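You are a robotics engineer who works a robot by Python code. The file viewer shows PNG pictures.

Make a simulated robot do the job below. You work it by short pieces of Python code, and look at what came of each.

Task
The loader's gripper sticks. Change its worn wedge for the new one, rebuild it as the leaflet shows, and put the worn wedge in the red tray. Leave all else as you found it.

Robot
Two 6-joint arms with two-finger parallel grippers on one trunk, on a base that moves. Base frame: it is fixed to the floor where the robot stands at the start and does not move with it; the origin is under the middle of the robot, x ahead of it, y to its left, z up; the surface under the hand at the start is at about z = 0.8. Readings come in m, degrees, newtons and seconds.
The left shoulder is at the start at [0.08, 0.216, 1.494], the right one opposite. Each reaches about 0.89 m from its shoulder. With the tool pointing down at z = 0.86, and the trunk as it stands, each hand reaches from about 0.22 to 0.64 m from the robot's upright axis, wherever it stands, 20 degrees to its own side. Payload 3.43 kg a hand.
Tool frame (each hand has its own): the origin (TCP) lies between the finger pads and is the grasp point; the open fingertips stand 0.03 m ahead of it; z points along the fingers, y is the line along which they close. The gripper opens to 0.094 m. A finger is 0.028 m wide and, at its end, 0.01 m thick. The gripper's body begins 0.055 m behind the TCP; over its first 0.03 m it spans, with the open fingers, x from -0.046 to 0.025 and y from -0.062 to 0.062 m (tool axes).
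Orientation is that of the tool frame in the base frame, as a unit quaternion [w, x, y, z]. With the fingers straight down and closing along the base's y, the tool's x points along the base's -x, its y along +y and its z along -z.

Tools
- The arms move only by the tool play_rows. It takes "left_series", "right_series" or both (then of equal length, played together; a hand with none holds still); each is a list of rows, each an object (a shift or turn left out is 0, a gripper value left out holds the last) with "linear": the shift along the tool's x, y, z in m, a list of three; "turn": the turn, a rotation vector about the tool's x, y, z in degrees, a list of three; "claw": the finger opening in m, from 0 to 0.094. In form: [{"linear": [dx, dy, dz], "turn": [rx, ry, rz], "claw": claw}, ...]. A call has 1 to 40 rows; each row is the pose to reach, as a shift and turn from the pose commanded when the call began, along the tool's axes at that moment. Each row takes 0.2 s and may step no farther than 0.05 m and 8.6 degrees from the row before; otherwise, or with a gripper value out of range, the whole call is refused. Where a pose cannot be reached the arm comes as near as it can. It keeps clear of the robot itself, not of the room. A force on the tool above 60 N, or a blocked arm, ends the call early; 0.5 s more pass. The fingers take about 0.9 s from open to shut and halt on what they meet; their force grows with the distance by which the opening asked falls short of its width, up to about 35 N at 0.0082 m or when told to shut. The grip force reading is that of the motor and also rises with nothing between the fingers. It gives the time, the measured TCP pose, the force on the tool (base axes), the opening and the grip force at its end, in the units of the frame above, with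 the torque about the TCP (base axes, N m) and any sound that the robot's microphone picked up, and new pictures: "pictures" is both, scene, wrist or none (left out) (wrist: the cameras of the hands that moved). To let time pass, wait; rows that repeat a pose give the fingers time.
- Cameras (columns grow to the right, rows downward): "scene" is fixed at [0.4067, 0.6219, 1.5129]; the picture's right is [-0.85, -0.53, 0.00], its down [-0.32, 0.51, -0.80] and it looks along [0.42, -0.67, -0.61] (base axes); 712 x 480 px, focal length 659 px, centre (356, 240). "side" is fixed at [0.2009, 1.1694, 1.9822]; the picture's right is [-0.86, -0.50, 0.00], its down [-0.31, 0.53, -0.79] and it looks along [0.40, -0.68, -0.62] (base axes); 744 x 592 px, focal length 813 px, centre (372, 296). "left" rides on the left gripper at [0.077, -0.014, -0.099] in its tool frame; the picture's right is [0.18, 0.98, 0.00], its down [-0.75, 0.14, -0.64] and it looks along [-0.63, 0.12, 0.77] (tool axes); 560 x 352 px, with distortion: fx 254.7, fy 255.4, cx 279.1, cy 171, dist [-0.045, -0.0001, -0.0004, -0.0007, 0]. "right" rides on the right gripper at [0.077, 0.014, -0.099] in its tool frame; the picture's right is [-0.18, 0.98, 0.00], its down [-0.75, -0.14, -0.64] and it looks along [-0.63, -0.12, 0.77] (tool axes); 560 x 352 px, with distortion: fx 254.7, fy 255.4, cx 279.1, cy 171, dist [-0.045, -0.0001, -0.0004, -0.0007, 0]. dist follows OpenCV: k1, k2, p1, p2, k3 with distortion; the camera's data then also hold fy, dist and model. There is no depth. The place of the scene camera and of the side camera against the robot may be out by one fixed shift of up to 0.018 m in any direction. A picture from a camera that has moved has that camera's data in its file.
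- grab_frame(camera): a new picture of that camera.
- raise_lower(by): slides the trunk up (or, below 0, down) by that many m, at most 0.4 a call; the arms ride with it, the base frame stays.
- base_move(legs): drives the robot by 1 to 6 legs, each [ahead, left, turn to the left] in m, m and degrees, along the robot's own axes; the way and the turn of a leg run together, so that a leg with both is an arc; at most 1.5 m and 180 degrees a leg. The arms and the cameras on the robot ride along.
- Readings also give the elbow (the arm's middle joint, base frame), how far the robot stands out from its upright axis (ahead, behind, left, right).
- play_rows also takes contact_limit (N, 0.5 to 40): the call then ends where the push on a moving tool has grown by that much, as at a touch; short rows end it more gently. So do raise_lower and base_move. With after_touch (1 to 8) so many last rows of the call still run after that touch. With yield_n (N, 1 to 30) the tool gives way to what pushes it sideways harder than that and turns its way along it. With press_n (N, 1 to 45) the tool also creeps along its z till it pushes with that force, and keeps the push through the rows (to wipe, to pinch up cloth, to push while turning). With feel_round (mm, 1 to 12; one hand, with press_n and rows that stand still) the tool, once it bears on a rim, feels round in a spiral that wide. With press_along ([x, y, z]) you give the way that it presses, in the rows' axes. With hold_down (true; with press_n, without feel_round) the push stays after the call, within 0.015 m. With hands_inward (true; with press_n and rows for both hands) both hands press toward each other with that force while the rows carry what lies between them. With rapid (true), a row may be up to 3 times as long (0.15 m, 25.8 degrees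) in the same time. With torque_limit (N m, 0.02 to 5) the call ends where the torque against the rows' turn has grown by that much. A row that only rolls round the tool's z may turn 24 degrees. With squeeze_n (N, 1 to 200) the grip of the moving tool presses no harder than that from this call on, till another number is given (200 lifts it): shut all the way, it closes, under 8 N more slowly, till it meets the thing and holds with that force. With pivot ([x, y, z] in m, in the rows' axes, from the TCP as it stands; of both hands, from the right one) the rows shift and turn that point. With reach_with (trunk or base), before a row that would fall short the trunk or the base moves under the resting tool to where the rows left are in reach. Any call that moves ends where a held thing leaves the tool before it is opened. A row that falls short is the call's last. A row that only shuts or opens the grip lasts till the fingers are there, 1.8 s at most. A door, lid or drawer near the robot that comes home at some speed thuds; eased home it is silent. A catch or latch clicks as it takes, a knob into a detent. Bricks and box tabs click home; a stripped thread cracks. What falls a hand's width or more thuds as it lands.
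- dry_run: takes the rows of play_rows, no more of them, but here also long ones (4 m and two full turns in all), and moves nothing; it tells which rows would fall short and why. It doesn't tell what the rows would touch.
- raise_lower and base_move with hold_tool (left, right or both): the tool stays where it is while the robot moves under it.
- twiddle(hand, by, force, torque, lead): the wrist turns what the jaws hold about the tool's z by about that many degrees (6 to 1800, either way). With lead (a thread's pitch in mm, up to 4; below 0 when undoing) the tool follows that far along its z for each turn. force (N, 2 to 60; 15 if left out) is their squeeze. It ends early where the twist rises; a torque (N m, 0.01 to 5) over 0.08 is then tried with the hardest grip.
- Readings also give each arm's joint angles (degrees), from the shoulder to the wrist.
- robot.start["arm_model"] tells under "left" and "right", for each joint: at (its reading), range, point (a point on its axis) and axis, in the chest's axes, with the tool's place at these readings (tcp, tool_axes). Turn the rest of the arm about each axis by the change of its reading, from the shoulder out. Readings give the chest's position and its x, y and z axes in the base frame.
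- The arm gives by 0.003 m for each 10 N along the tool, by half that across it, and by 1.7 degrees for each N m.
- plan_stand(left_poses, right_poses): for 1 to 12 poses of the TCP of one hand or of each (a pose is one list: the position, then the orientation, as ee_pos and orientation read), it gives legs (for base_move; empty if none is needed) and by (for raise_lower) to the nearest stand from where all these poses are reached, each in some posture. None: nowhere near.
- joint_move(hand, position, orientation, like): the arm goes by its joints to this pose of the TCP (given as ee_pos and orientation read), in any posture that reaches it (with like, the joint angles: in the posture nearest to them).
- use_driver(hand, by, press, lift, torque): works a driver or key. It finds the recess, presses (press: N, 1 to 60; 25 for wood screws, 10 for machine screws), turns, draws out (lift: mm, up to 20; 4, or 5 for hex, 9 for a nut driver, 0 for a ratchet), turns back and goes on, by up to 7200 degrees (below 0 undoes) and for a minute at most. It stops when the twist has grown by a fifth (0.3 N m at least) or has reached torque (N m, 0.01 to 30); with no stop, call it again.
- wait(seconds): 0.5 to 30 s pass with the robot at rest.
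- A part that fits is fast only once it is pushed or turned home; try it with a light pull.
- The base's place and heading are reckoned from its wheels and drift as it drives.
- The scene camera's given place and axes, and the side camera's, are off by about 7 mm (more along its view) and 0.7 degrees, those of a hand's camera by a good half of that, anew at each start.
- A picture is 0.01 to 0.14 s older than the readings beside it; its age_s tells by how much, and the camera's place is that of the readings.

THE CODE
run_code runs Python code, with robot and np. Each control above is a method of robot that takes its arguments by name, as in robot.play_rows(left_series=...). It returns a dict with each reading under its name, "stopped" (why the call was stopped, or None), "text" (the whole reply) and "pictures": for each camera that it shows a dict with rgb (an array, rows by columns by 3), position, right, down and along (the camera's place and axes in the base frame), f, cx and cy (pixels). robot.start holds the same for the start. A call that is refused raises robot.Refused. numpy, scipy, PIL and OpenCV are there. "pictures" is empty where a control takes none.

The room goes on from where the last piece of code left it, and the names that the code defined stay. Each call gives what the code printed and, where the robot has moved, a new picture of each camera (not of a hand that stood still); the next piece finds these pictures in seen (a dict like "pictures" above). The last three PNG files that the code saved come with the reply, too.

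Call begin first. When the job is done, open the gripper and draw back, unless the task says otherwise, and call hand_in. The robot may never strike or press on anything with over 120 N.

Request:
begin()

```text
The code runs in /workdir/runs/start0.
clock: 0.0
left_ee_pos: [0.4311, 0.2273, 0.993]
left_orientation: [0.0, 0.0, 1.0, 0.001]
left_wrist_force: [0.0, -0.1, 0.2]
left_ft_torque: [-0.01, -0.04, -0.02]
left_gripper_width: 0.0941
left_gripper_force: 0.0
left_joint angles: [1.9, 0.2, 0.0, 108.4, 0.0, -108.6, -1.9]
left_elbow: [0.1177, 0.2188, 1.132]
right_ee_pos: [0.4575, -0.2414, 1.0228]
right_orientation: [0.001, 0.001, 1.0, 0.0]
right_wrist_force: [0.4, -0.1, -0.2]
right_ft_torque: [-0.01, 0.02, 0.04]
right_gripper_width: 0.0937
right_gripper_force: 0.0
right_joint angles: [4.0, 5.5, 0.0, 107.9, 0.0, -113.3, -3.8]
right_elbow: [0.1523, -0.2224, 1.1401]
trunk travel left (down, up): [-0.825, 0.015]
robot x, y, heading: [0.0015, -0.0024, 0.1]
stands out: [0.503, 0.332, 0.304, 0.305]
chest position: [0.0014, 0.0007, 1.4946]
chest axes: [[1.0, 0.0, -0.0002], [0.0, 1.0, 0.0], [0.0002, 0.0, 1.0]]
at 0 s; pictures: scene, right, left, side
```

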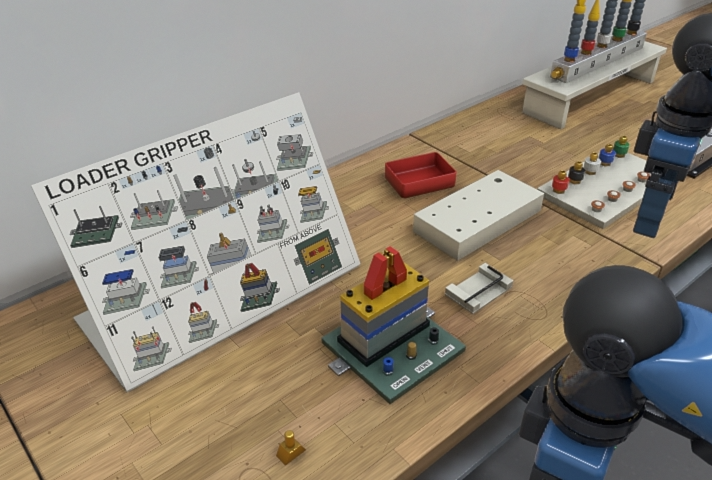

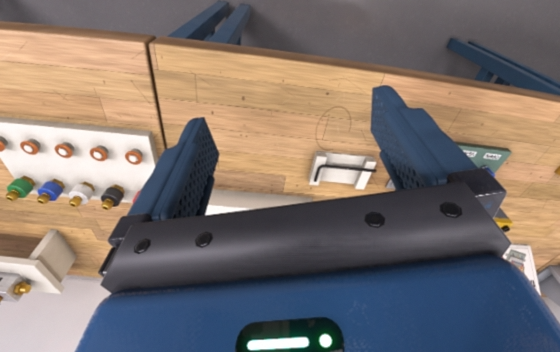

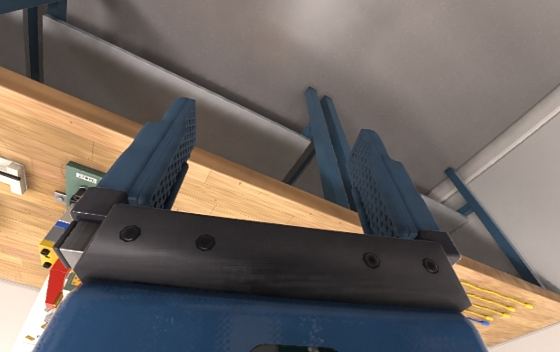

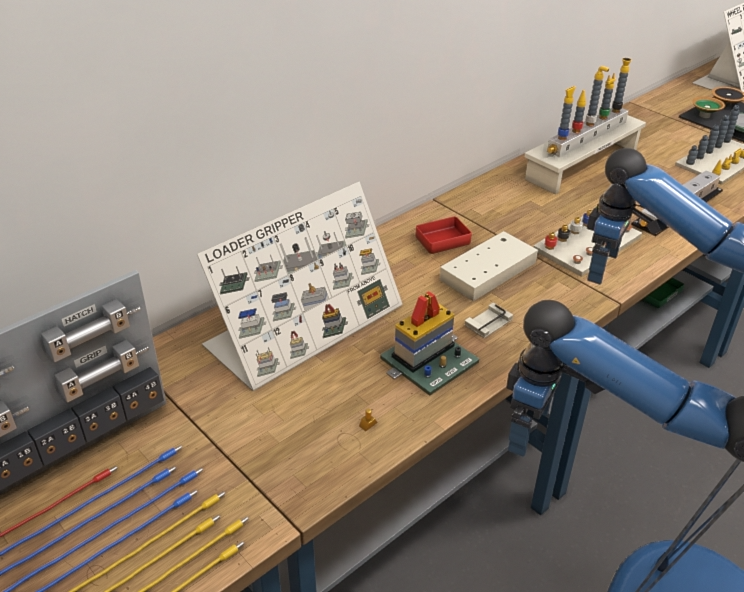

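```python
from PIL import Image
import cv2, os
print(robot.start.keys())
print(robot.start['arm_model'])
for k,v in robot.start['pictures'].items():
    print(k,{a:b for a,b in v.items() if a!='rgb'})
def crop(img,box,s,name):
    im=Image.fromarray(img).crop(box)
    im=im.resize((im.width*s,im.height*s),Image.LANCZOS); im.save(name)
P=robot.start['pictures']
crop(P['scene']['rgb'],(20,80,380,400),4,'a.png')
crop(P['scene']['rgb'],(260,140,560,480),4,'b.png')
print(os.getcwd(), os.listdir('.'))
```

```text
dict_keys(['stopped', 'text', 'clock', 'left_ee_pos', 'left_orientation', 'left_wrist_force', 'left_ft_torque', 'left_gripper_width', 'left_gripper_force', 'left_joint angles', 'left_elbow', 'right_ee_pos', 'right_orientation', 'right_wrist_force', 'right_ft_torque', 'right_gripper_width', 'right_gripper_force', 'right_joint angles', 'right_elbow', 'trunk travel left (down, up)', 'robot x, y, heading', 'stands out', 'chest position', 'chest axes', 'pictures', 'arm_model'])
{'left': {'at': [1.91, 0.22, 0.0, 108.39, -0.03, -108.59, -1.95], 'range': [[-107.0, 107.0], [-66.0, 124.0], [0.0, 0.0], [2.0, 147.0], [-164.0, 164.0], [-115.0, 115.0], [-172.0, 172.0]], 'point': [[0.0797, 0.2156, 0.1021], [0.0797, 0.2156, 0.0002], [0.0802, 0.2156, -0.1085], [0.1182, 0.2169, -0.3621], [0.2263, 0.2205, -0.3647], [0.4308, 0.2273, -0.2957], [0.4308, 0.2273, -0.3657]], 'axis': [[-0.0002, 0.0, 1.0], [0.0332, -0.9994, 0.0], [0.0, 0.0, 0.0], [0.0332, -0.9994, 0.0], [-0.9471, -0.0315, -0.3193], [0.0334, -0.9994, -0.0004], [-0.0006, -0.0004, 1.0]], 'slides': [False, False, False, False, False, False, False], 'tcp': [0.4309, 0.2274, -0.5007], 'tool_axes': [[-1.0, 0.0006, -0.0006], [0.0006, 1.0, 0.0004], [0.0006, 0.0004, -1.0]]}, 'right': {'at': [4.03, 5.51, 0.0, 107.87, 0.03, -113.3, -3.83],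 'range': [[-107.0, 107.0], [-66.0, 124.0], [0.0, 0.0], [2.0, 147.0], [-164.0, 164.0], [-115.0, 115.0], [-172.0, 172.0]], 'point': [[0.0797, -0.2156, 0.1021], [0.0797, -0.2156, 0.0002], [0.0902, -0.2164, -0.108], [0.1512, -0.2207, -0.357], [0.2589, -0.2282, -0.3506], [0.4566, -0.2422, -0.2649], [0.4568, -0.2421, -0.3349]], 'axis': [[0.0002, 0.0, -1.0], [-0.0702, -0.9975, 0.0], [0.0, 0.0, 0.0], [-0.0702, -0.9975, 0.0], [0.9155, -0.0645, 0.397], [-0.07, -0.9975, -0.0006], [0.0017, 0.0004, -1.0]], 'slides': [False, False, False, False, False, False, False], 'tcp': [0.457, -0.2421, -0.4699], 'tool_axes': [[-1.0, 0.0032, -0.0017], [0.0032, 1.0, 0.0005], [0.0017, 0.0004, -1.0]]}}
scene {'position': array([0.4067, 0.6219, 1.5129]), 'right': array([-0.8464, -0.5325,  0.    ]), 'down': array([-0.3227,  0.5129, -0.7955]), 'along': array([ 0.4236, -0.6733, -0.606 ]), 'f': 659.4, 'cx': 356.0, 'cy': 240.0, 'age_s': 0.023}
right {'position': array([ 0.3803, -0.2275,  1.1225]), 'right': array([0.1867, 0.9824, 0.0011]), 'down': array([ 0.7522, -0.1437,  0.6431]), 'along': array([ 0.6319, -0.1192, -0.7657]), 'f': 254.7, 'cx': 279.1, 'cy': 171.0, 'fy': 255.4, 'dist': array([-0.045 , -0.0001, -0.0004, -0.0007,  0.    ]), 'model': 'radial', 'age_s': 0.042}
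left {'position': array([0.3535, 0.2131, 1.0915]), 'right': array([-1.848e-01,  9.828e-01,  2.000e-04]), 'down': array([0.7538, 0.1416, 0.6417]), 'along': array([ 0.6306,  0.1188, -0.7669]), 'f': 254.7, 'cx': 279.1, 'cy': 171.0, 'fy': 255.4, 'dist': array([-0.045 , -0.0001, -0.0004, -0.0007,  0.    ]), 'model': 'radial', 'age_s': 0.017}
side {'position': array([0.2009, 1.1694, 1.9822]), 'right': array([-0.8645, -0.5026,  0.    ]), 'down': array([-0.3109,  0.5347, -0.7858]), 'along': array([ 0.395 , -0.6793, -0.6185]), 'f': 813.3, 'cx': 372.0, 'cy': 296.0, 'age_s': 0.041}
/workdir/runs/start0 ['now.json', '.link', '.new', 'a.png', '.mark', '.shown', 'printed.txt', 'pics', 'b.png']
at 0 s; pictures: a.png, b.png
```

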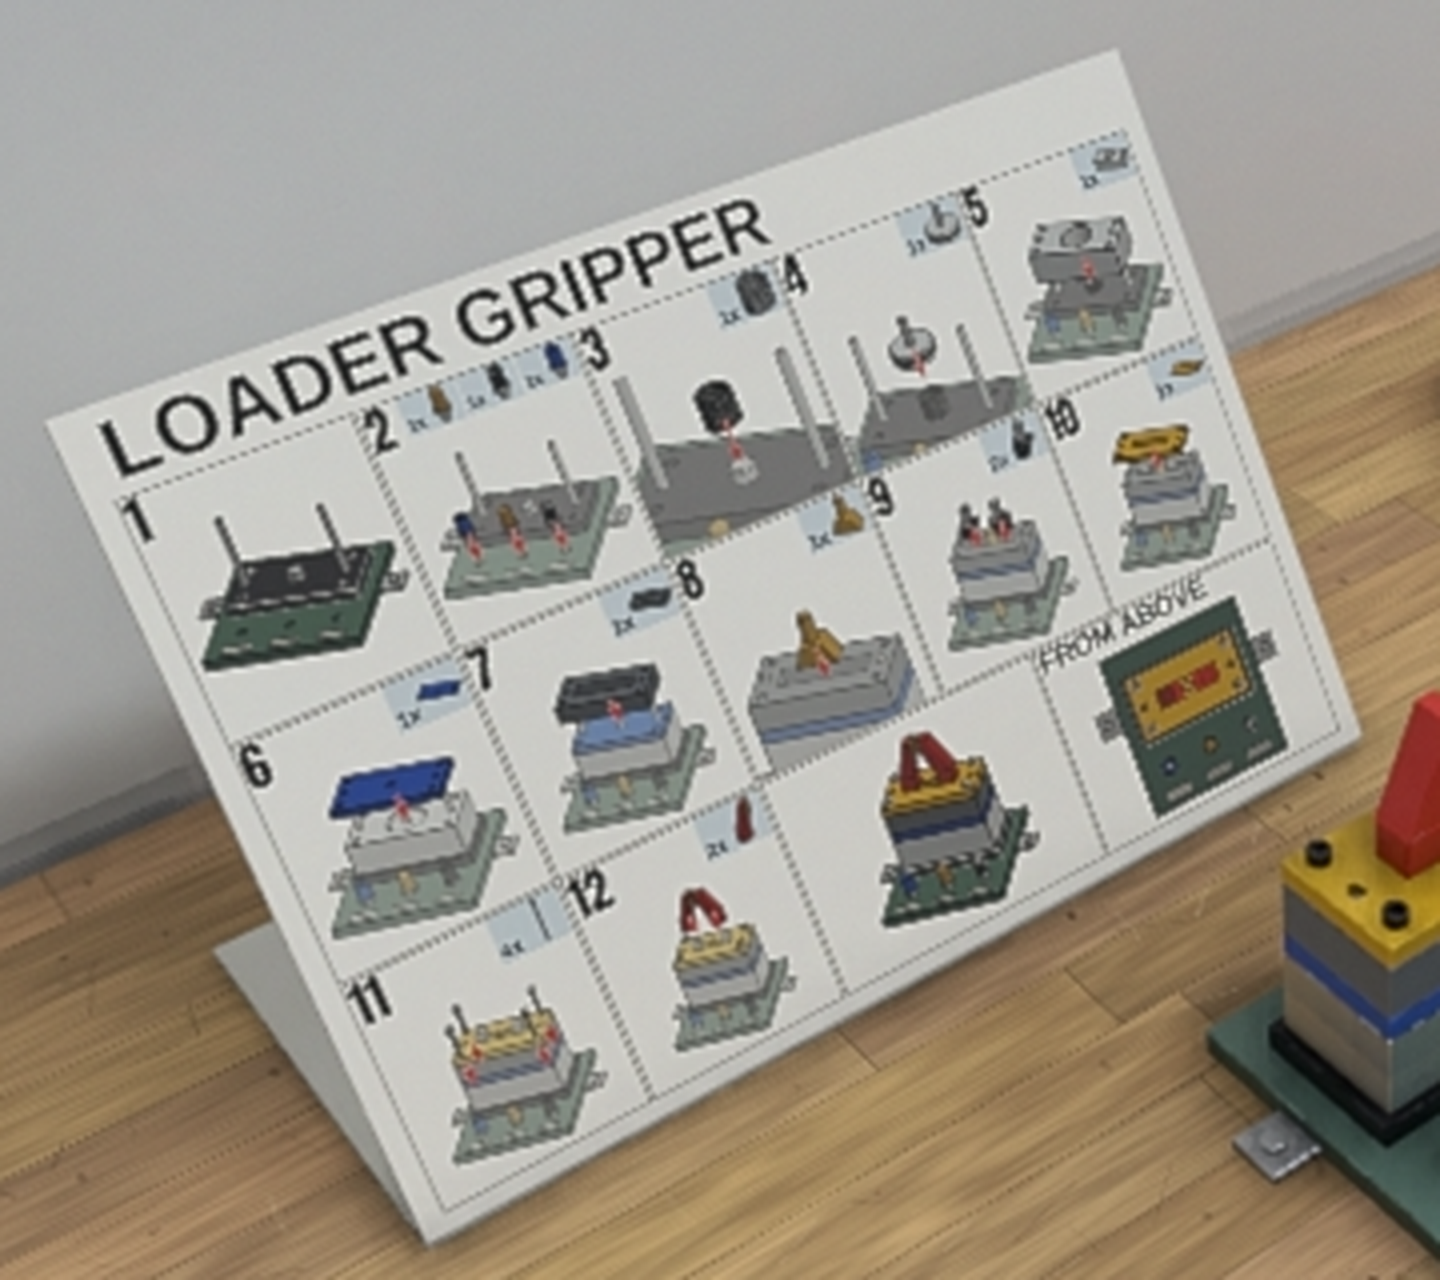

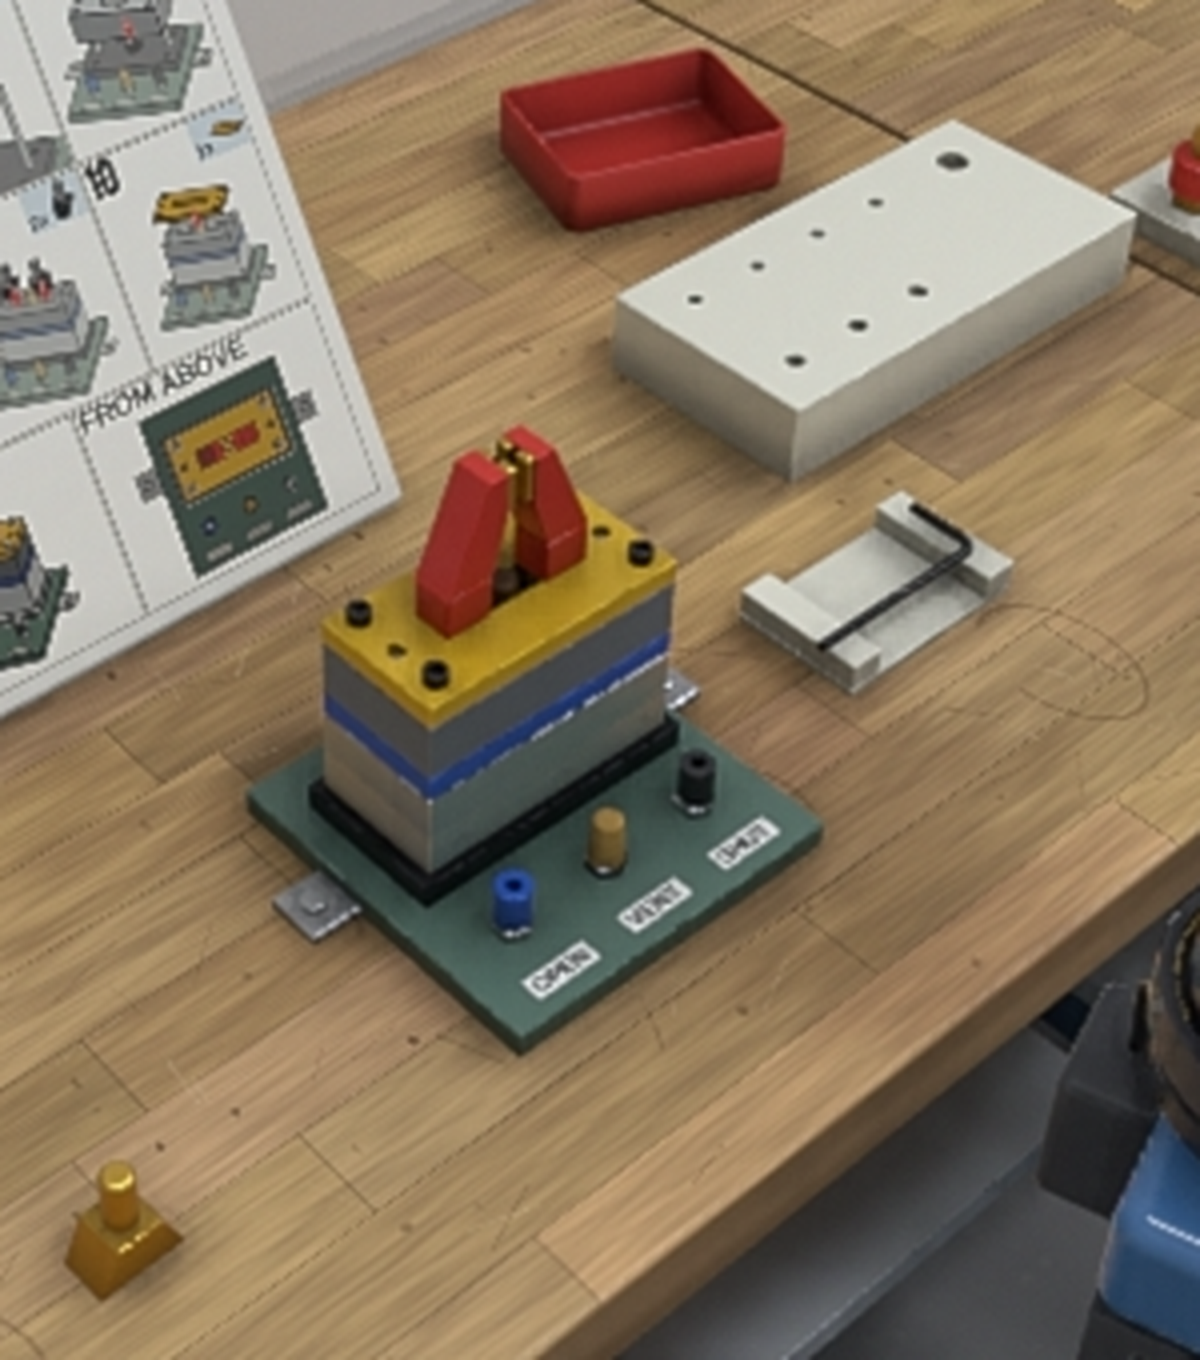

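```python
from scipy.spatial.transform import Rotation as Rot
import json, time
np.set_printoptions(precision=4,suppress=True,linewidth=150)
def ray(c,u,v):
    if 'dist' in c:
        K=np.array([[c['f'],0,c['cx']],[0,c['fy'],c['cy']],[0,0,1.]])
        x,y=cv2.undistortPoints(np.array([[[u,v]]],float),K,np.array(c['dist'],float))[0,0]
    else:
        x,y=(u-c['cx'])/c['f'],(v-c['cy'])/c['f']
    d=np.array(c['along'])+x*np.array(c['right'])+y*np.array(c['down'])
    return np.array(c['position'],float),d/np.linalg.norm(d)
def onz(c,u,v,z):
    o,d=ray(c,u,v); return o+d*(z-o[2])/d[2]
def tri(*obs):
    A=np.zeros((3,3));b=np.zeros(3);rs=[]
    for c,u,v in obs:
        o,d=ray(c,u,v);M=np.eye(3)-np.outer(d,d);A+=M;b+=M@o;rs.append((o,M))
    p=np.linalg.solve(A,b)
    return p,[round(float(np.linalg.norm(M@(p-o))),4) for o,M in rs]
def proj(c,p):
    p=np.atleast_2d(np.array(p,float))-np.array(c['position'])
    z=p@np.array(c['along']);x=p@np.array(c['right'])/z;y=p@np.array(c['down'])/z
    if 'dist' in c:
        k1,k2,p1,p2,k3=c['dist'];r2=x*x+y*y;s=1+k1*r2+k2*r2*r2+k3*r2**3
        x,y=x*s+2*p1*x*y+p2*(r2+2*x*x),y*s+p1*(r2+2*y*y)+2*p2*x*y
        return np.stack([c['f']*x+c['cx'],c['fy']*y+c['cy']],1).squeeze()
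    return np.stack([c['f']*x+c['cx'],c['f']*y+c['cy']],1).squeeze()
S0=P['scene'];D0=P['side']
for n,a,b in [('wedge top',(289,434),(369,411)),('green corner',(390,402),(431,393)),('green r corner',(465,347),(479,359)),('finger L top',(380,256),(421,298)),('screw FL',(368.5,308),(414,336)),('block corner',(459,242),(472,286)),('leaflet bl',(127,391),(255,391)),('leaflet br',(360,264),(404,307)),('leaflet tl',(31,185),(197,252)),('leaflet tr',(299,92),(361,182))]:
    print(n,tri((S0,*a),(D0,*b)))
for n,a in [('wedge',(290,452)),('tray',(421,185)),('key',(484,290)),('block',(459,259)),('green',(390,403))]:
    print(n,onz(S0,*a,0.8))
crop(D0['rgb'],(330,200,560,440),5,'a.png')
```

```text
wedge top (array([0.7209, 0.2745, 0.8936]), [0.0076, 0.0076])
green corner (array([0.6356, 0.196 , 0.9188]), [0.0058, 0.0058])
green r corner (array([0.5684, 0.1558, 1.0057]), [0.0027, 0.0027])
finger L top (array([ 0.7923, -0.0577,  0.8978]), [0.0079, 0.0079])
screw FL (array([0.7486, 0.052 , 0.8959]), [0.0058, 0.0058])
block corner (array([ 0.7697, -0.3028,  0.7755]), [0.0103, 0.0103])
leaflet bl (array([0.971 , 0.2974, 0.8352]), [0.0089, 0.0089])
leaflet br (array([ 0.86  , -0.1103,  0.8124]), [0.005, 0.005])
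leaflet tl (array([1.1355, 0.2356, 1.0703]), [0.0116, 0.0116])
leaflet tr (array([ 1.0259, -0.1925,  1.0498]), [0.0057, 0.0057])
wedge [0.7414 0.2454 0.8   ]
tray [ 0.8916 -0.3934  0.8   ]
key [ 0.6579 -0.1675  0.8   ]
block [ 0.7265 -0.2188  0.8   ]
green [0.6733 0.1121 0.8   ]
at 0 s; pictures: a.png
```

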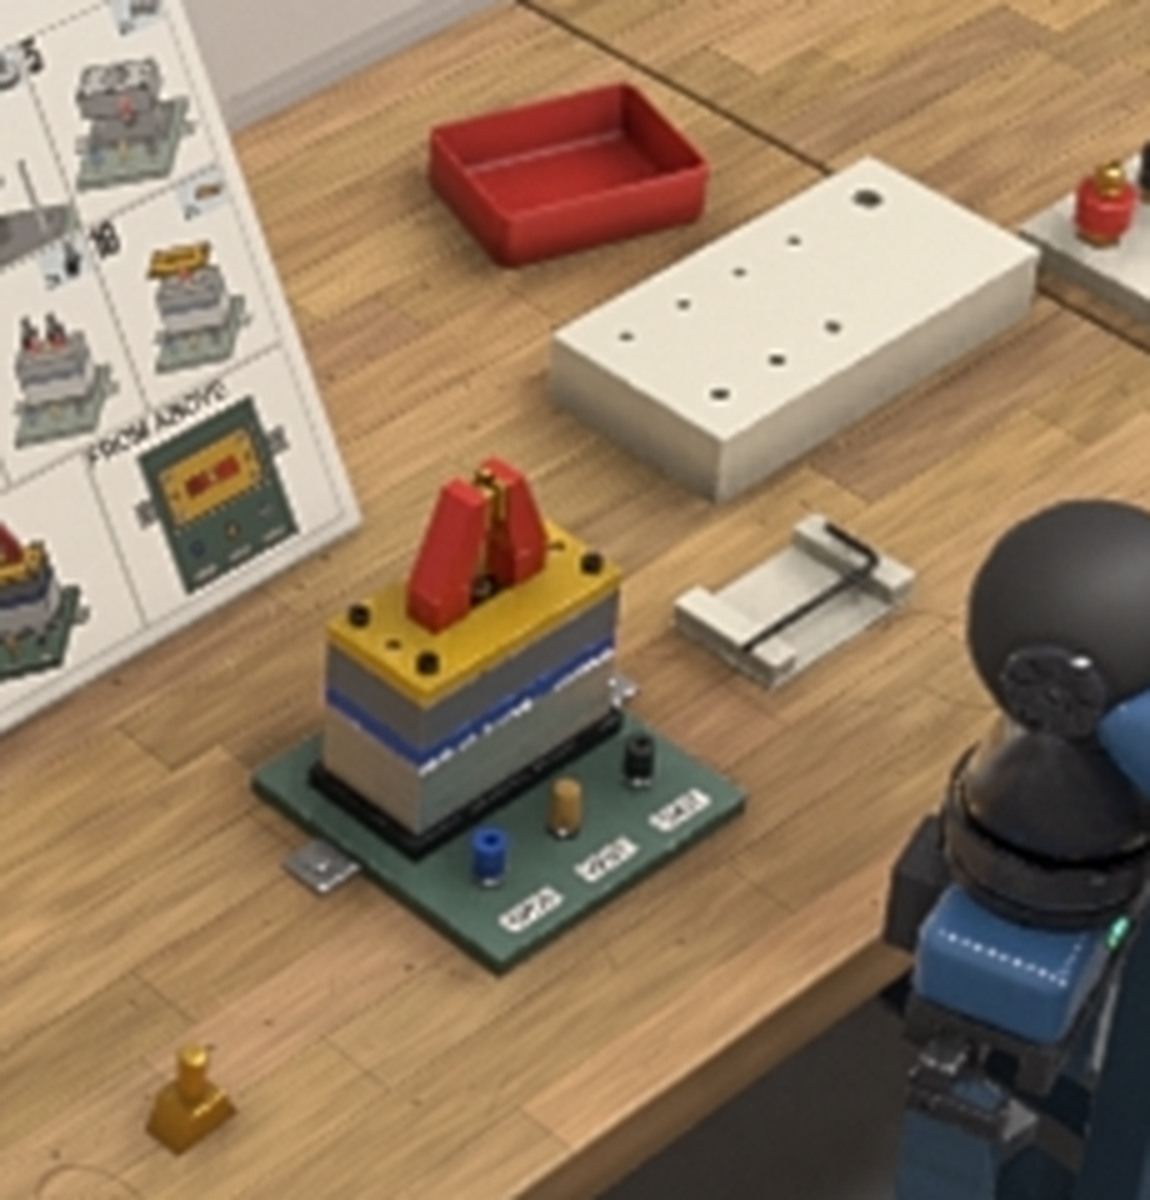

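```python
R0=P['right'];L0=P['left']
print('seam edge',tri((D0,620,303),(R0,152,37)), tri((S0,659,262),(R0,152,37)))
print('green r',tri((S0,465,347),(R0,510,150)))
print('key end',tri((S0,465,302),(R0,376,169)), tri((S0,502,276),(R0,318,168)))
for z in (0.8,):
    for p in [(0,22),(152,37),(350,62),(559,92)]: print('R',onz(R0,*p,z))
    for p in [(0,68),(100,107),(300,190),(559,292)]: print('L',onz(L0,*p,z))
    for p in [(620,303),(300,535),(460,415)]: print('D',onz(D0,*p,z))
for p in [(540,512),(560,495),(708,365),(728,350)]: print('foot',onz(D0,*p,0))
for p in [(430,510),(500,460)]: print('shelf',onz(D0,*p,0.2),onz(D0,*p,0.4))
crop(R0['rgb'],(0,0,560,352),2,'a.png')
crop(L0['rgb'],(0,0,560,352),2,'b.png')
crop(D0['rgb'],(250,280,744,592),3,'c.png')
```

```text
seam edge (array([ 0.4292, -0.3775,  0.8141]), [0.0121, 0.0121]) (array([ 0.4259, -0.3841,  0.8049]), [0.0077, 0.0077])
green r (array([0.61  , 0.0273, 0.8688]), [0.0006, 0.0006])
key end (array([ 0.67  , -0.1205,  0.8035]), [0.0007, 0.0007]) (array([ 0.6471, -0.2135,  0.8035]), [0.0017, 0.0017])
R [ 0.362  -0.5562  0.8   ]
R [ 0.4187 -0.3852  0.8   ]
R [ 0.4915 -0.1595  0.8   ]
R [0.5792 0.1319 0.8   ]
L [ 0.4991 -0.0933  0.8   ]
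L [0.5319 0.0172 0.8   ]
L [0.6257 0.2982 0.8   ]
L [0.8867 1.125  0.8   ]
D [ 0.4443 -0.396   0.8   ]
D [0.73   0.5046 0.8   ]
D [0.6135 0.113  0.8   ]
foot [ 0.5217 -0.3669  0.    ]
foot [ 0.4921 -0.4556  0.    ]
foot [ 0.2341 -1.2653  0.    ]
foot [ 0.1889 -1.3836  0.    ]
shelf [ 0.7441 -0.0712  0.2   ] [0.6832 0.0681 0.4   ]
shelf [ 0.6511 -0.3229  0.2   ] [ 0.6005 -0.1554  0.4   ]
at 0 s; pictures: a.png, b.png, c.png
```

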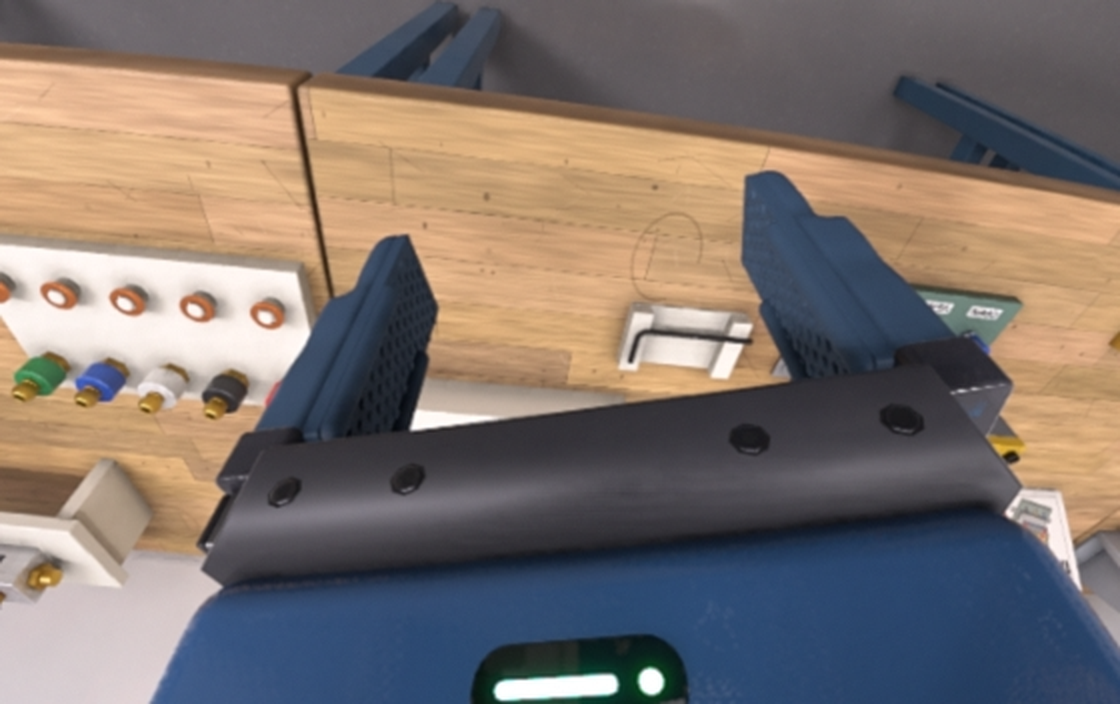

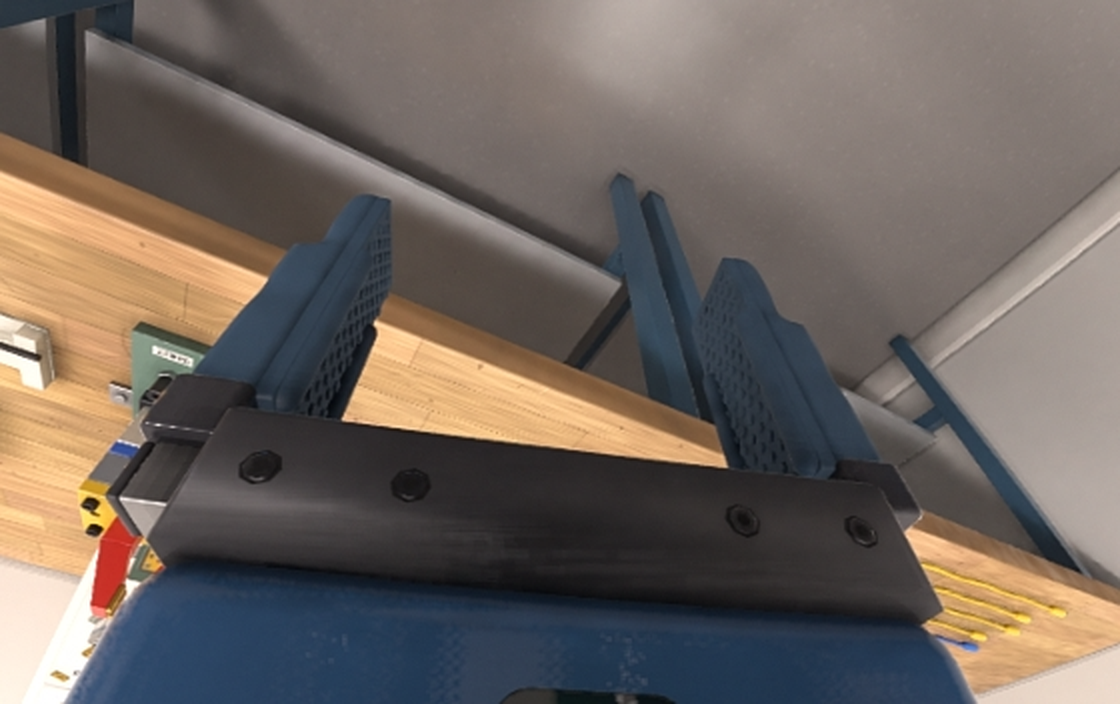

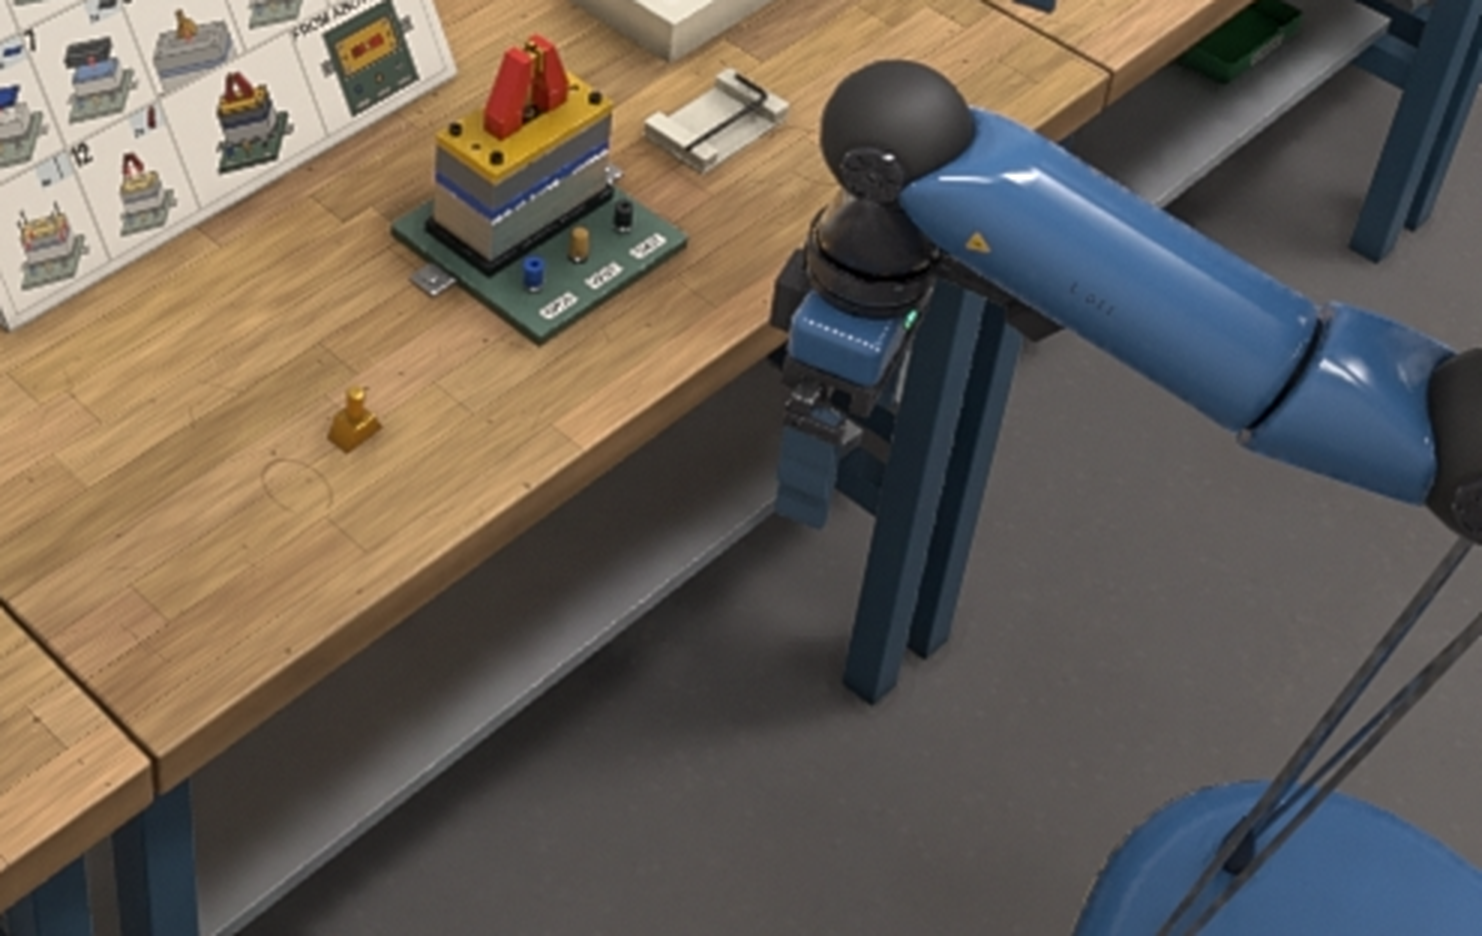

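```python
th=np.radians(-17.5); EN=np.array([np.cos(th),np.sin(th),0]); EL=np.array([-np.sin(th),np.cos(th),0])
def dl(p): return np.array([p@EN,p@EL,p[2]])
for z in (0.1,0.15,0.2,0.25,0.3):
    print(z,[dl(onz(L0,*p,z))[0].round(3) for p in [(43,15),(312,141)]],[dl(onz(D0,*p,z))[0].round(3) for p in [(329,590),(510,447)]])
for z in (0.2,0.3,0.4): print('base rim',z,[onz(D0,*p,z) for p in [(610,590),(630,556),(670,540),(744,565)]])
print([dl(onz(L0,*p,0)) for p in [(311,88)]],[dl(onz(R0,*p,0)) for p in [(243,5),(450,42)]], dl(onz(D0,540,512,0)))

ST={'r':robot.start}
def upd(r):
    ST['r']=r; return r
def q2R(q): return Rot.from_quat([q[1],q[2],q[3],q[0]]).as_matrix()
def R2q(R):
    q=Rot.from_matrix(R).as_quat(); return [float(q[3]),float(q[0]),float(q[1]),float(q[2])]
def pose(h):
    r=ST['r']; return np.array(r[h+'_ee_pos'],float),q2R(r[h+'_orientation'])
r=robot.play_rows(left_series=[{'linear':[0,0,-0.03*i]} for i in range(1,5)],right_series=[{'linear':[0,0,-0.0225*i]} for i in range(1,5)])
upd(r);print(r['text'])
```

```text
0.1 [np.float64(0.768), np.float64(0.773)] [np.float64(0.781), np.float64(0.78)]
0.15 [np.float64(0.743), np.float64(0.748)] [np.float64(0.756), np.float64(0.755)]
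0.2 [np.float64(0.718), np.float64(0.723)] [np.float64(0.731), np.float64(0.73)]
0.25 [np.float64(0.693), np.float64(0.698)] [np.float64(0.706), np.float64(0.705)]
0.3 [np.float64(0.668), np.float64(0.672)] [np.float64(0.681), np.float64(0.68)]
base rim 0.2 [array([ 0.2594, -0.0807,  0.2   ]), array([ 0.2447, -0.1991,  0.2   ]), array([ 0.1695, -0.2973,  0.2   ]), array([-0.0086, -0.3164,  0.2   ])]
base rim 0.3 [array([ 0.2561, -0.0106,  0.3   ]), array([ 0.2422, -0.1223,  0.3   ]), array([ 0.1713, -0.215 ,  0.3   ]), array([ 0.0032, -0.2331,  0.3   ])]
base rim 0.4 [array([0.2528, 0.0596, 0.4   ]), array([ 0.2398, -0.0455,  0.4   ]), array([ 0.1731, -0.1327,  0.4   ]), array([ 0.0149, -0.1497,  0.4   ])]
[array([0.5919, 0.6402, 0.    ])] [array([ 0.5734, -0.2213,  0.    ]), array([0.5933, 0.6319, 0.    ])] [ 0.6078 -0.193   0.    ]
clock: 1.1
left_ee_pos: [0.431, 0.2274, 1.0215]
left_orientation: [0.0, 0.0, 1.0, 0.001]
left_wrist_force: [-0.2, -0.3, -0.7]
left_ft_torque: [0.03, -0.03, 0.01]
left_gripper_width: 0.0941
left_gripper_force: 0.1
left_joint angles: [1.9, 1.4, 0.0, 112.7, 0.0, -114.0, -1.9]
left_elbow: [0.1236, 0.2176, 1.1321]
right_ee_pos: [0.4573, -0.2422, 1.0351]
right_orientation: [0.001, 0.001, 1.0, 0.0]
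right_wrist_force: [-0.3, 0.6, 0.7]
right_ft_torque: [-0.03, 0.0, 0.0]
right_gripper_width: 0.0937
right_gripper_force: 0.0
right_joint angles: [4.1, 6.1, 0.0, 109.4, 0.0, -115.4, -3.9]
right_elbow: [0.1554, -0.2178, 1.1385]
right hand out of reach, approached as far as the arm can: row 1 (row 1: joint 5 at its end (1 is at the shoulder); short by 0.011 m and 0.0 degrees)
left joints allow a turn about the tool's z of: [170.0, -170.0]
right joints allow a turn about the tool's z of: [170.0, -160.0]
trunk travel left (down, up): [-0.825, 0.015]
robot x, y, heading: [0.0015, -0.0024, 0.1]
stands out: [0.503, 0.332, 0.304, 0.305]
chest position: [0.0014, 0.0008, 1.4946]
chest axes: [[1.0, 0.0, -0.0002], [0.0, 1.0, 0.0], [0.0002, 0.0, 1.0]]
at 1 s; pictures: scene, right, left, side
```

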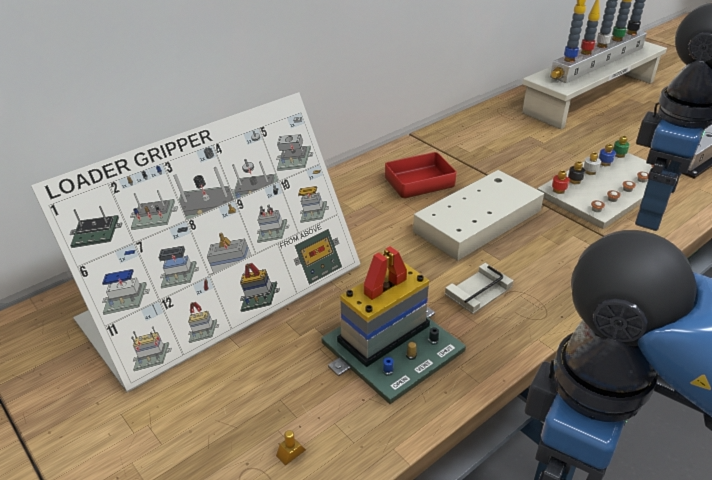

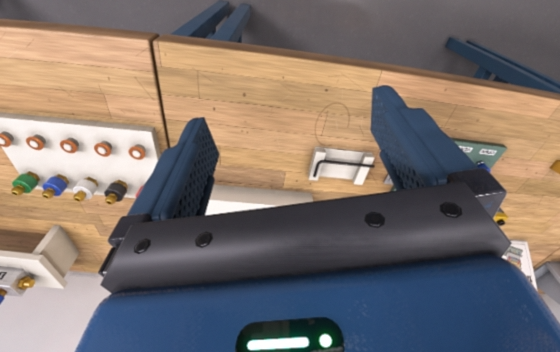

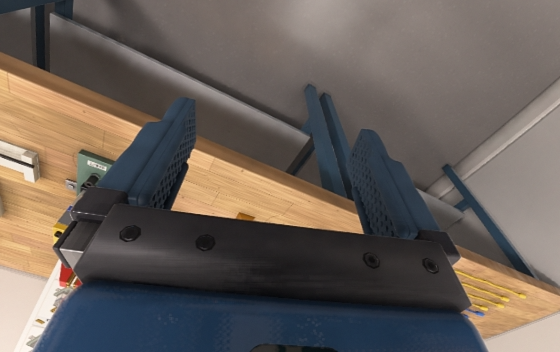

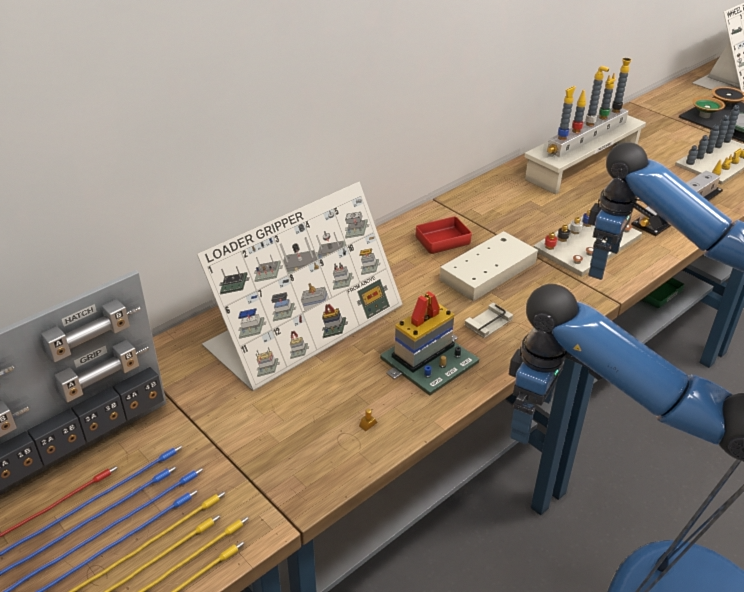

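```python
from scipy.optimize import least_squares
AM=robot.start['arm_model']
def fk(h,q):
    m=AM[h];R=np.eye(3);t=np.zeros(3);pts=[]
    for i in range(7):
        a=np.array(m['axis'][i]);p=np.array(m['point'][i])
        pts.append(R@p+t)
        if np.linalg.norm(a)<.5: continue
        Ri=Rot.from_rotvec(a/np.linalg.norm(a)*np.radians(q[i]-m['at'][i])).as_matrix()
        t=R@(p-Ri@p)+t;R=R@Ri
    return R@np.array(m['tcp'])+t,R@np.array(m['tool_axes']).T,pts
IDX=[0,1,3,4,5,6]
def ikc(h,p,R,q0=None):
    m=AM[h];q0=np.array(m['at'] if q0 is None else q0,float)
    lo=np.array(m['range'])[IDX,0];hi=np.array(m['range'])[IDX,1]
    def f(x):
        q=np.zeros(7);q[IDX]=x;pp,RR,_=fk(h,q)
        return np.r_[pp-p,0.2*Rot.from_matrix(RR@R.T).as_rotvec()]
    s=least_squares(f,np.clip(q0[IDX],lo+1e-3,hi-1e-3),bounds=(lo,hi),x_scale=50)
    q=np.zeros(7);q[IDX]=s.x
    return q,float(np.linalg.norm(s.fun))
RD=np.diag([-1.,1,-1])
def Rz(a): return Rot.from_euler('z',a,degrees=True).as_matrix()
def Ry(a): return Rot.from_euler('y',a,degrees=True).as_matrix()
def Rx(a): return Rot.from_euler('x',a,degrees=True).as_matrix()
for x in (0.42,0.48,0.54,0.6,0.66):
    print(x,[ (z,round(ikc('right',np.array([x,0.02,z-1.5]),RD)[1],3)) for z in (0.83,0.9,0.95,1.0,1.05,1.1,1.15,1.2)])
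print(fk('left',ST['r']['left_joint angles'])[:2])
```

```text
0.42 [(0.83, 0.0), (0.9, 0.0), (0.95, 0.0), (1.0, 0.0), (1.05, 0.001), (1.1, 0.029), (1.15, 0.056), (1.2, 0.083)]
0.48 [(0.83, 0.0), (0.9, 0.0), (0.95, 0.0), (1.0, 0.0), (1.05, 0.0), (1.1, 0.018), (1.15, 0.046), (1.2, 0.072)]
0.54 [(0.83, 0.009), (0.9, 0.0), (0.95, 0.0), (1.0, 0.0), (1.05, 0.0), (1.1, 0.0), (1.15, 0.028), (1.2, 0.055)]
0.6 [(0.83, 0.042), (0.9, 0.008), (0.95, 0.0), (1.0, 0.0), (1.05, 0.0), (1.1, 0.0), (1.15, 0.001), (1.2, 0.028)]
0.66 [(0.83, 0.077), (0.9, 0.044), (0.95, 0.023), (1.0, 0.006), (1.05, 0.0), (1.1, 0.0), (1.15, 0.0), (1.2, 0.0)]
(array([ 0.4309,  0.2272, -0.4702]), array([[-1.    ,  0.0001,  0.002 ],
       [ 0.0001,  1.    , -0.0001],
       [-0.002 , -0.0001, -1.    ]]))
at 1 s; pictures: none, as the robot has not moved
```

```python
r=upd(robot.base_move(legs=[[0,0,-17.6],[0,0.2,0],[0.21,0,0]]));print(r['text'])
```

```text
clock: 6.1
left_ee_pos: [0.7395, 0.2069, 1.0236]
left_orientation: [0.002, 0.156, 0.988, -0.001]
left_wrist_force: [0.4, 0.4, 0.0]
left_ft_torque: [0.01, -0.01, -0.04]
left_gripper_width: 0.0941
left_gripper_force: 0.0
left_joint angles: [1.9, 1.4, 0.0, 112.6, 0.0, -114.0, -1.9]
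left_elbow: [0.4487, 0.2906, 1.1324]
right_ee_pos: [0.6189, -0.2468, 1.035]
right_orientation: [0.003, 0.157, 0.988, -0.001]
right_wrist_force: [-0.5, 0.4, -0.5]
right_ft_torque: [0.0, 0.01, -0.02]
right_gripper_width: 0.0937
right_gripper_force: 0.0
right_joint angles: [4.1, 5.9, 0.0, 109.5, 0.1, -115.2, -3.9]
right_elbow: [0.3384, -0.1347, 1.1367]
trunk travel left (down, up): [-0.825, 0.015]
robot x, y, heading: [0.2612, 0.1255, -18.2]
stands out: [0.502, 0.411, 0.357, 0.343]
chest position: [0.2598, 0.124, 1.4941]
chest axes: [[0.951, -0.3091, 0.001], [0.3091, 0.951, 0.0002], [-0.001, 0.0001, 1.0]]
at 6 s; pictures: scene, right, left, side
```

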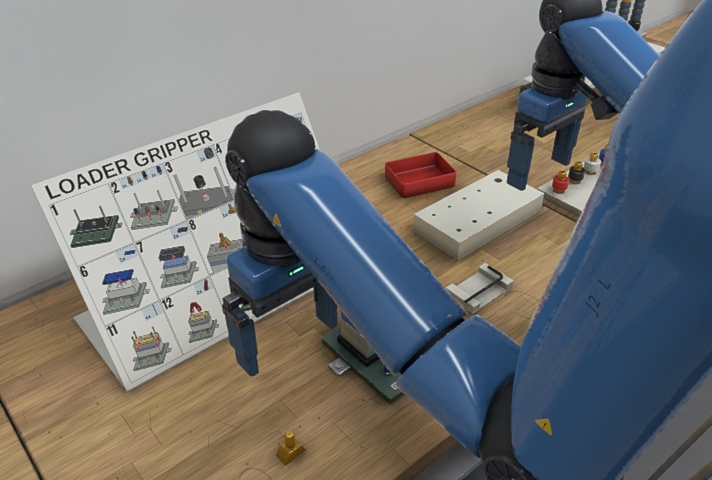

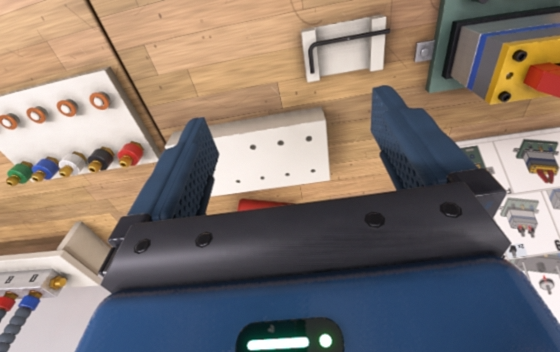

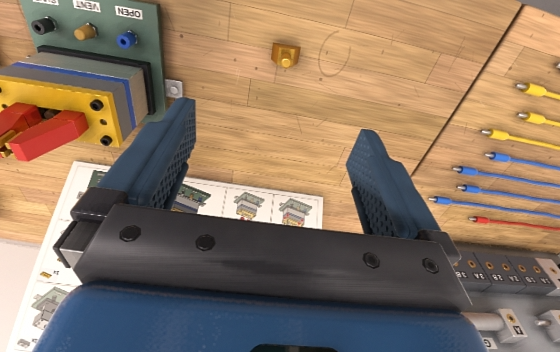

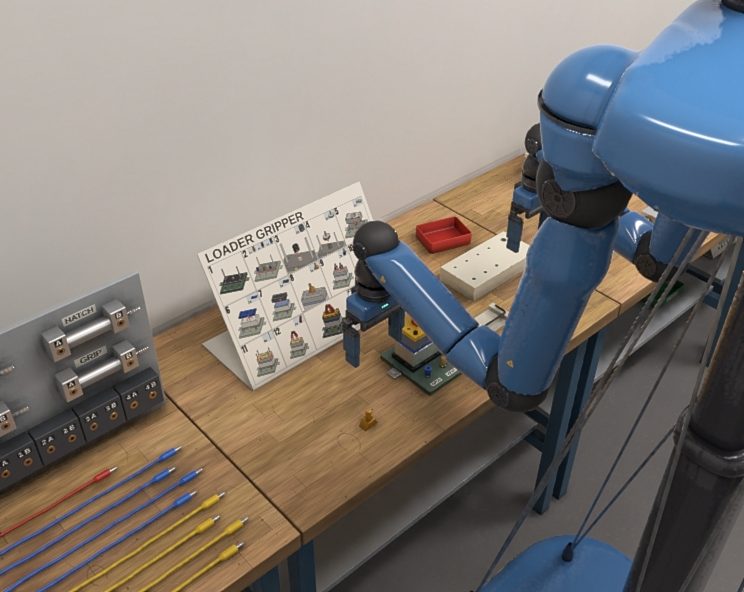

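```python
WA=-18.0; RW=Rz(WA)   # W->base
def camW(c):
    c=dict(c)
    for k in ('position','right','down','along'): c[k]=RW.T@np.array(c[k],float)
    return c
def pose(h,r=None):
    r=r or ST['r']; return RW.T@np.array(r[h+'_ee_pos'],float),RW.T@q2R(r[h+'_orientation'])
def force(h,r=None):
    r=r or ST['r']; return RW.T@np.array(r[h+'_wrist_force'],float)
def torq(h,r=None):
    r=r or ST['r']; return RW.T@np.array(r[h+'_ft_torque'],float)
def chest():
    r=ST['r']; return RW.T@np.array(r['chest position']), RW.T@np.array(r['chest axes']).T
def ik(h,p,R,q0=None):
    c,Rc=chest(); return ikc(h,Rc.T@(np.array(p)-c),Rc.T@R,ST['r'][h+'_joint angles'] if q0 is None else q0)
def grab(n):
    r=robot.grab_frame(camera=n); return camW(r['pictures'][n])
def eul(R):
    # yaw about W z, and lean of the tool axis
    z=R[:,2]; M=R@RD.T; return np.round([np.degrees(np.arctan2(M[1,0]-M[0,1],M[0,0]+M[1,1])),np.degrees(np.arcsin(z[0])),np.degrees(np.arcsin(z[1]))],2)
def show(h,r=None):
    r=r or ST['r'];p,R=pose(h,r)
    extra=[l for l in r['text'].split('\n') if not any(l.startswith(k) for k in ('clock','left_','right_','trunk travel','robot x','stands out','chest','left joints allow','right joints allow'))]
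    print(h,'p',p,'yaw/lean',eul(R),'F',force(h,r).round(1),'T',torq(h,r).round(2),'w',r[h+'_gripper_width'],'gf',r[h+'_gripper_force'],'t',r['clock'],'stop',r['stopped'],extra if extra else '')
def mkrows(h,wps,step=0.03,astep=7.0,claw=None,n=None):
    p0,R0=pose(h);rows=[];pp,RR=p0,R0
    for p,R in wps:
        p=pp if p is None else np.array(p,float);R=RR if R is None else R
        rv=Rot.from_matrix(RR.T@R).as_rotvec()
        k=n or max(1,int(np.ceil(np.linalg.norm(p-pp)/step)),int(np.ceil(np.degrees(np.linalg.norm(rv))/astep)))
        for i in range(1,k+1):
            s=i/k;pi=pp+(p-pp)*s;Ri=RR@Rot.from_rotvec(rv*s).as_matrix()
            row={'linear':[float(x) for x in R0.T@(pi-p0)],'turn':[float(x) for x in np.degrees(Rot.from_matrix(R0.T@Ri).as_rotvec())]}
            if claw is not None: row['claw']=float(claw)
            rows.append(row)
        pp,RR=p,R
    return rows
def play(h,rows,**kw):
    return upd(robot.play_rows(**{h+'_series':rows},**kw))
def go(h,p=None,R=None,claw=None,step=0.03,astep=7.0,quiet=False,**kw):
    r=play(h,mkrows(h,[(p,R)],step,astep,claw),**kw)
    if not quiet or r['stopped'] or 'out of reach' in r['text']: show(h)
    return r
def rel(h,d,step=0.03,claw=None,hold=0,quiet=False,**kw):
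    p0,R0=pose(h);d=np.array(d,float);k=max(1,int(np.ceil(np.linalg.norm(d)/step-1e-9)))
    rows=[{'linear':[float(x) for x in R0.T@d*i/k]} for i in range(1,k+1)]
    rows+= [dict(rows[-1]) for _ in range(hold)]
    if claw is not None:
        for x in rows: x['claw']=float(claw)
    r=play(h,rows,**kw)
    if not quiet: show(h)
    return r
def claw(h,w,**kw):
    r=play(h,[{'claw':float(w)},{'claw':float(w)}],**kw);show(h);return r
def DN(yaw=0,tilt=0): return Rz(yaw)@Ry(-tilt)@RD   # tilt>0: fingers lean forward (away from the camera side)
def sv(c,name,box=None,s=2,flip=False):
    im=Image.fromarray(c['rgb'])
    if box: im=im.crop(box)
    im=im.resize((int(im.width*s),int(im.height*s)),Image.BICUBIC)
    if flip: im=im.rotate(180)
    im.save(name)
S0w=camW(S0);D0w=camW(D0)
L1=camW(seen['left']);R1=camW(seen['right'])
print('leaf bl',tri((S0w,127,391),(L1,323,197)),'leaf br',tri((S0w,360,264),(L1,73,161)))
print('wedge',tri((S0w,289,434),(L1,286,61)))
print('screw FL',tri((S0w,368.5,308),(L1,96,105)),'screw BL',tri((S0w,349.5,293),(L1,106,141)))
print('screw FR',tri((S0w,420,278),(R1,519,56)))
print('finger L',tri((S0w,380,256),(L1,16,149)))
show('left');show('right')
```

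```text
leaf bl (array([0.9044, 0.5678, 0.7559]), [0.0086, 0.0086]) leaf br (array([0.5929, 0.3815, 1.0876]), [0.0022, 0.0022])
wedge (array([0.6613, 0.4404, 0.7828]), [0.002, 0.002])
screw FL (array([0.7086, 0.2556, 0.8761]), [0.0112, 0.0112]) screw BL (array([0.822 , 0.1969, 0.7917]), [0.0112, 0.0112])
screw FR (array([0.692 , 0.1819, 0.8916]), [0.0, 0.0])
finger L (array([0.6388, 0.3124, 1.0356]), [0.0032, 0.0032])
left p [0.6394 0.4253 1.0236] yaw/lean [ 0.05  0.24 -0.08] F [0.3 0.5 0. ] T [ 0.01 -0.01 -0.04] w 0.0941 gf 0.0 t 6.1 stop None 
right p [ 0.6649 -0.0435  1.035 ] yaw/lean [-0.06  0.36 -0.06] F [-0.6  0.2 -0.5] T [-0.    0.01 -0.02] w 0.0937 gf 0.0 t 6.1 stop None
at 6 s; pictures: none, as the robot has not moved
```

```python
print(onz(L1,323,197,0.8),onz(L1,73,161,0.8),onz(L1,286,55,0.8))
print(onz(S0w,127,391,0.8),onz(S0w,360,264,0.8))
for z in (1.0,1.05,1.1):print(z,onz(S0w,31,185,z),onz(S0w,299,92,z))
print(ik('left',[0.72,0.40,1.06],DN(0,35)))
go('left',[0.72,0.40,1.06],DN(0,35))
L2=grab('left');sv(L2,'a.png',s=2.5,flip=True)
```

```text
[0.8738 0.5509 0.8   ] [0.8698 0.1233 0.8   ] [0.6478 0.4364 0.8   ]
[0.852 0.578 0.8  ] [0.8572 0.1558 0.8   ]
1.0 [1.1122 0.5619 1.    ] [1.1194 0.081  1.    ]
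1.05 [1.0227 0.5771 1.05  ] [1.0293 0.143  1.05  ]
1.1 [0.9333 0.5922 1.1   ] [0.9391 0.205  1.1   ]
(array([ -2.5292,  -4.3648,   0.    , 118.7305,  -1.4752, -79.467 ,   2.3555]), 1.9888892109110518e-08)
left p [0.7222 0.4001 1.0589] yaw/lean [ 0.06 34.45  0.28] F [-0.5 -0.2 -0.6] T [-0.02  0.    0.01] w 0.0941 gf 0.0 t 7.7 stop None
at 8 s; pictures: scene, left, side, a.png
```

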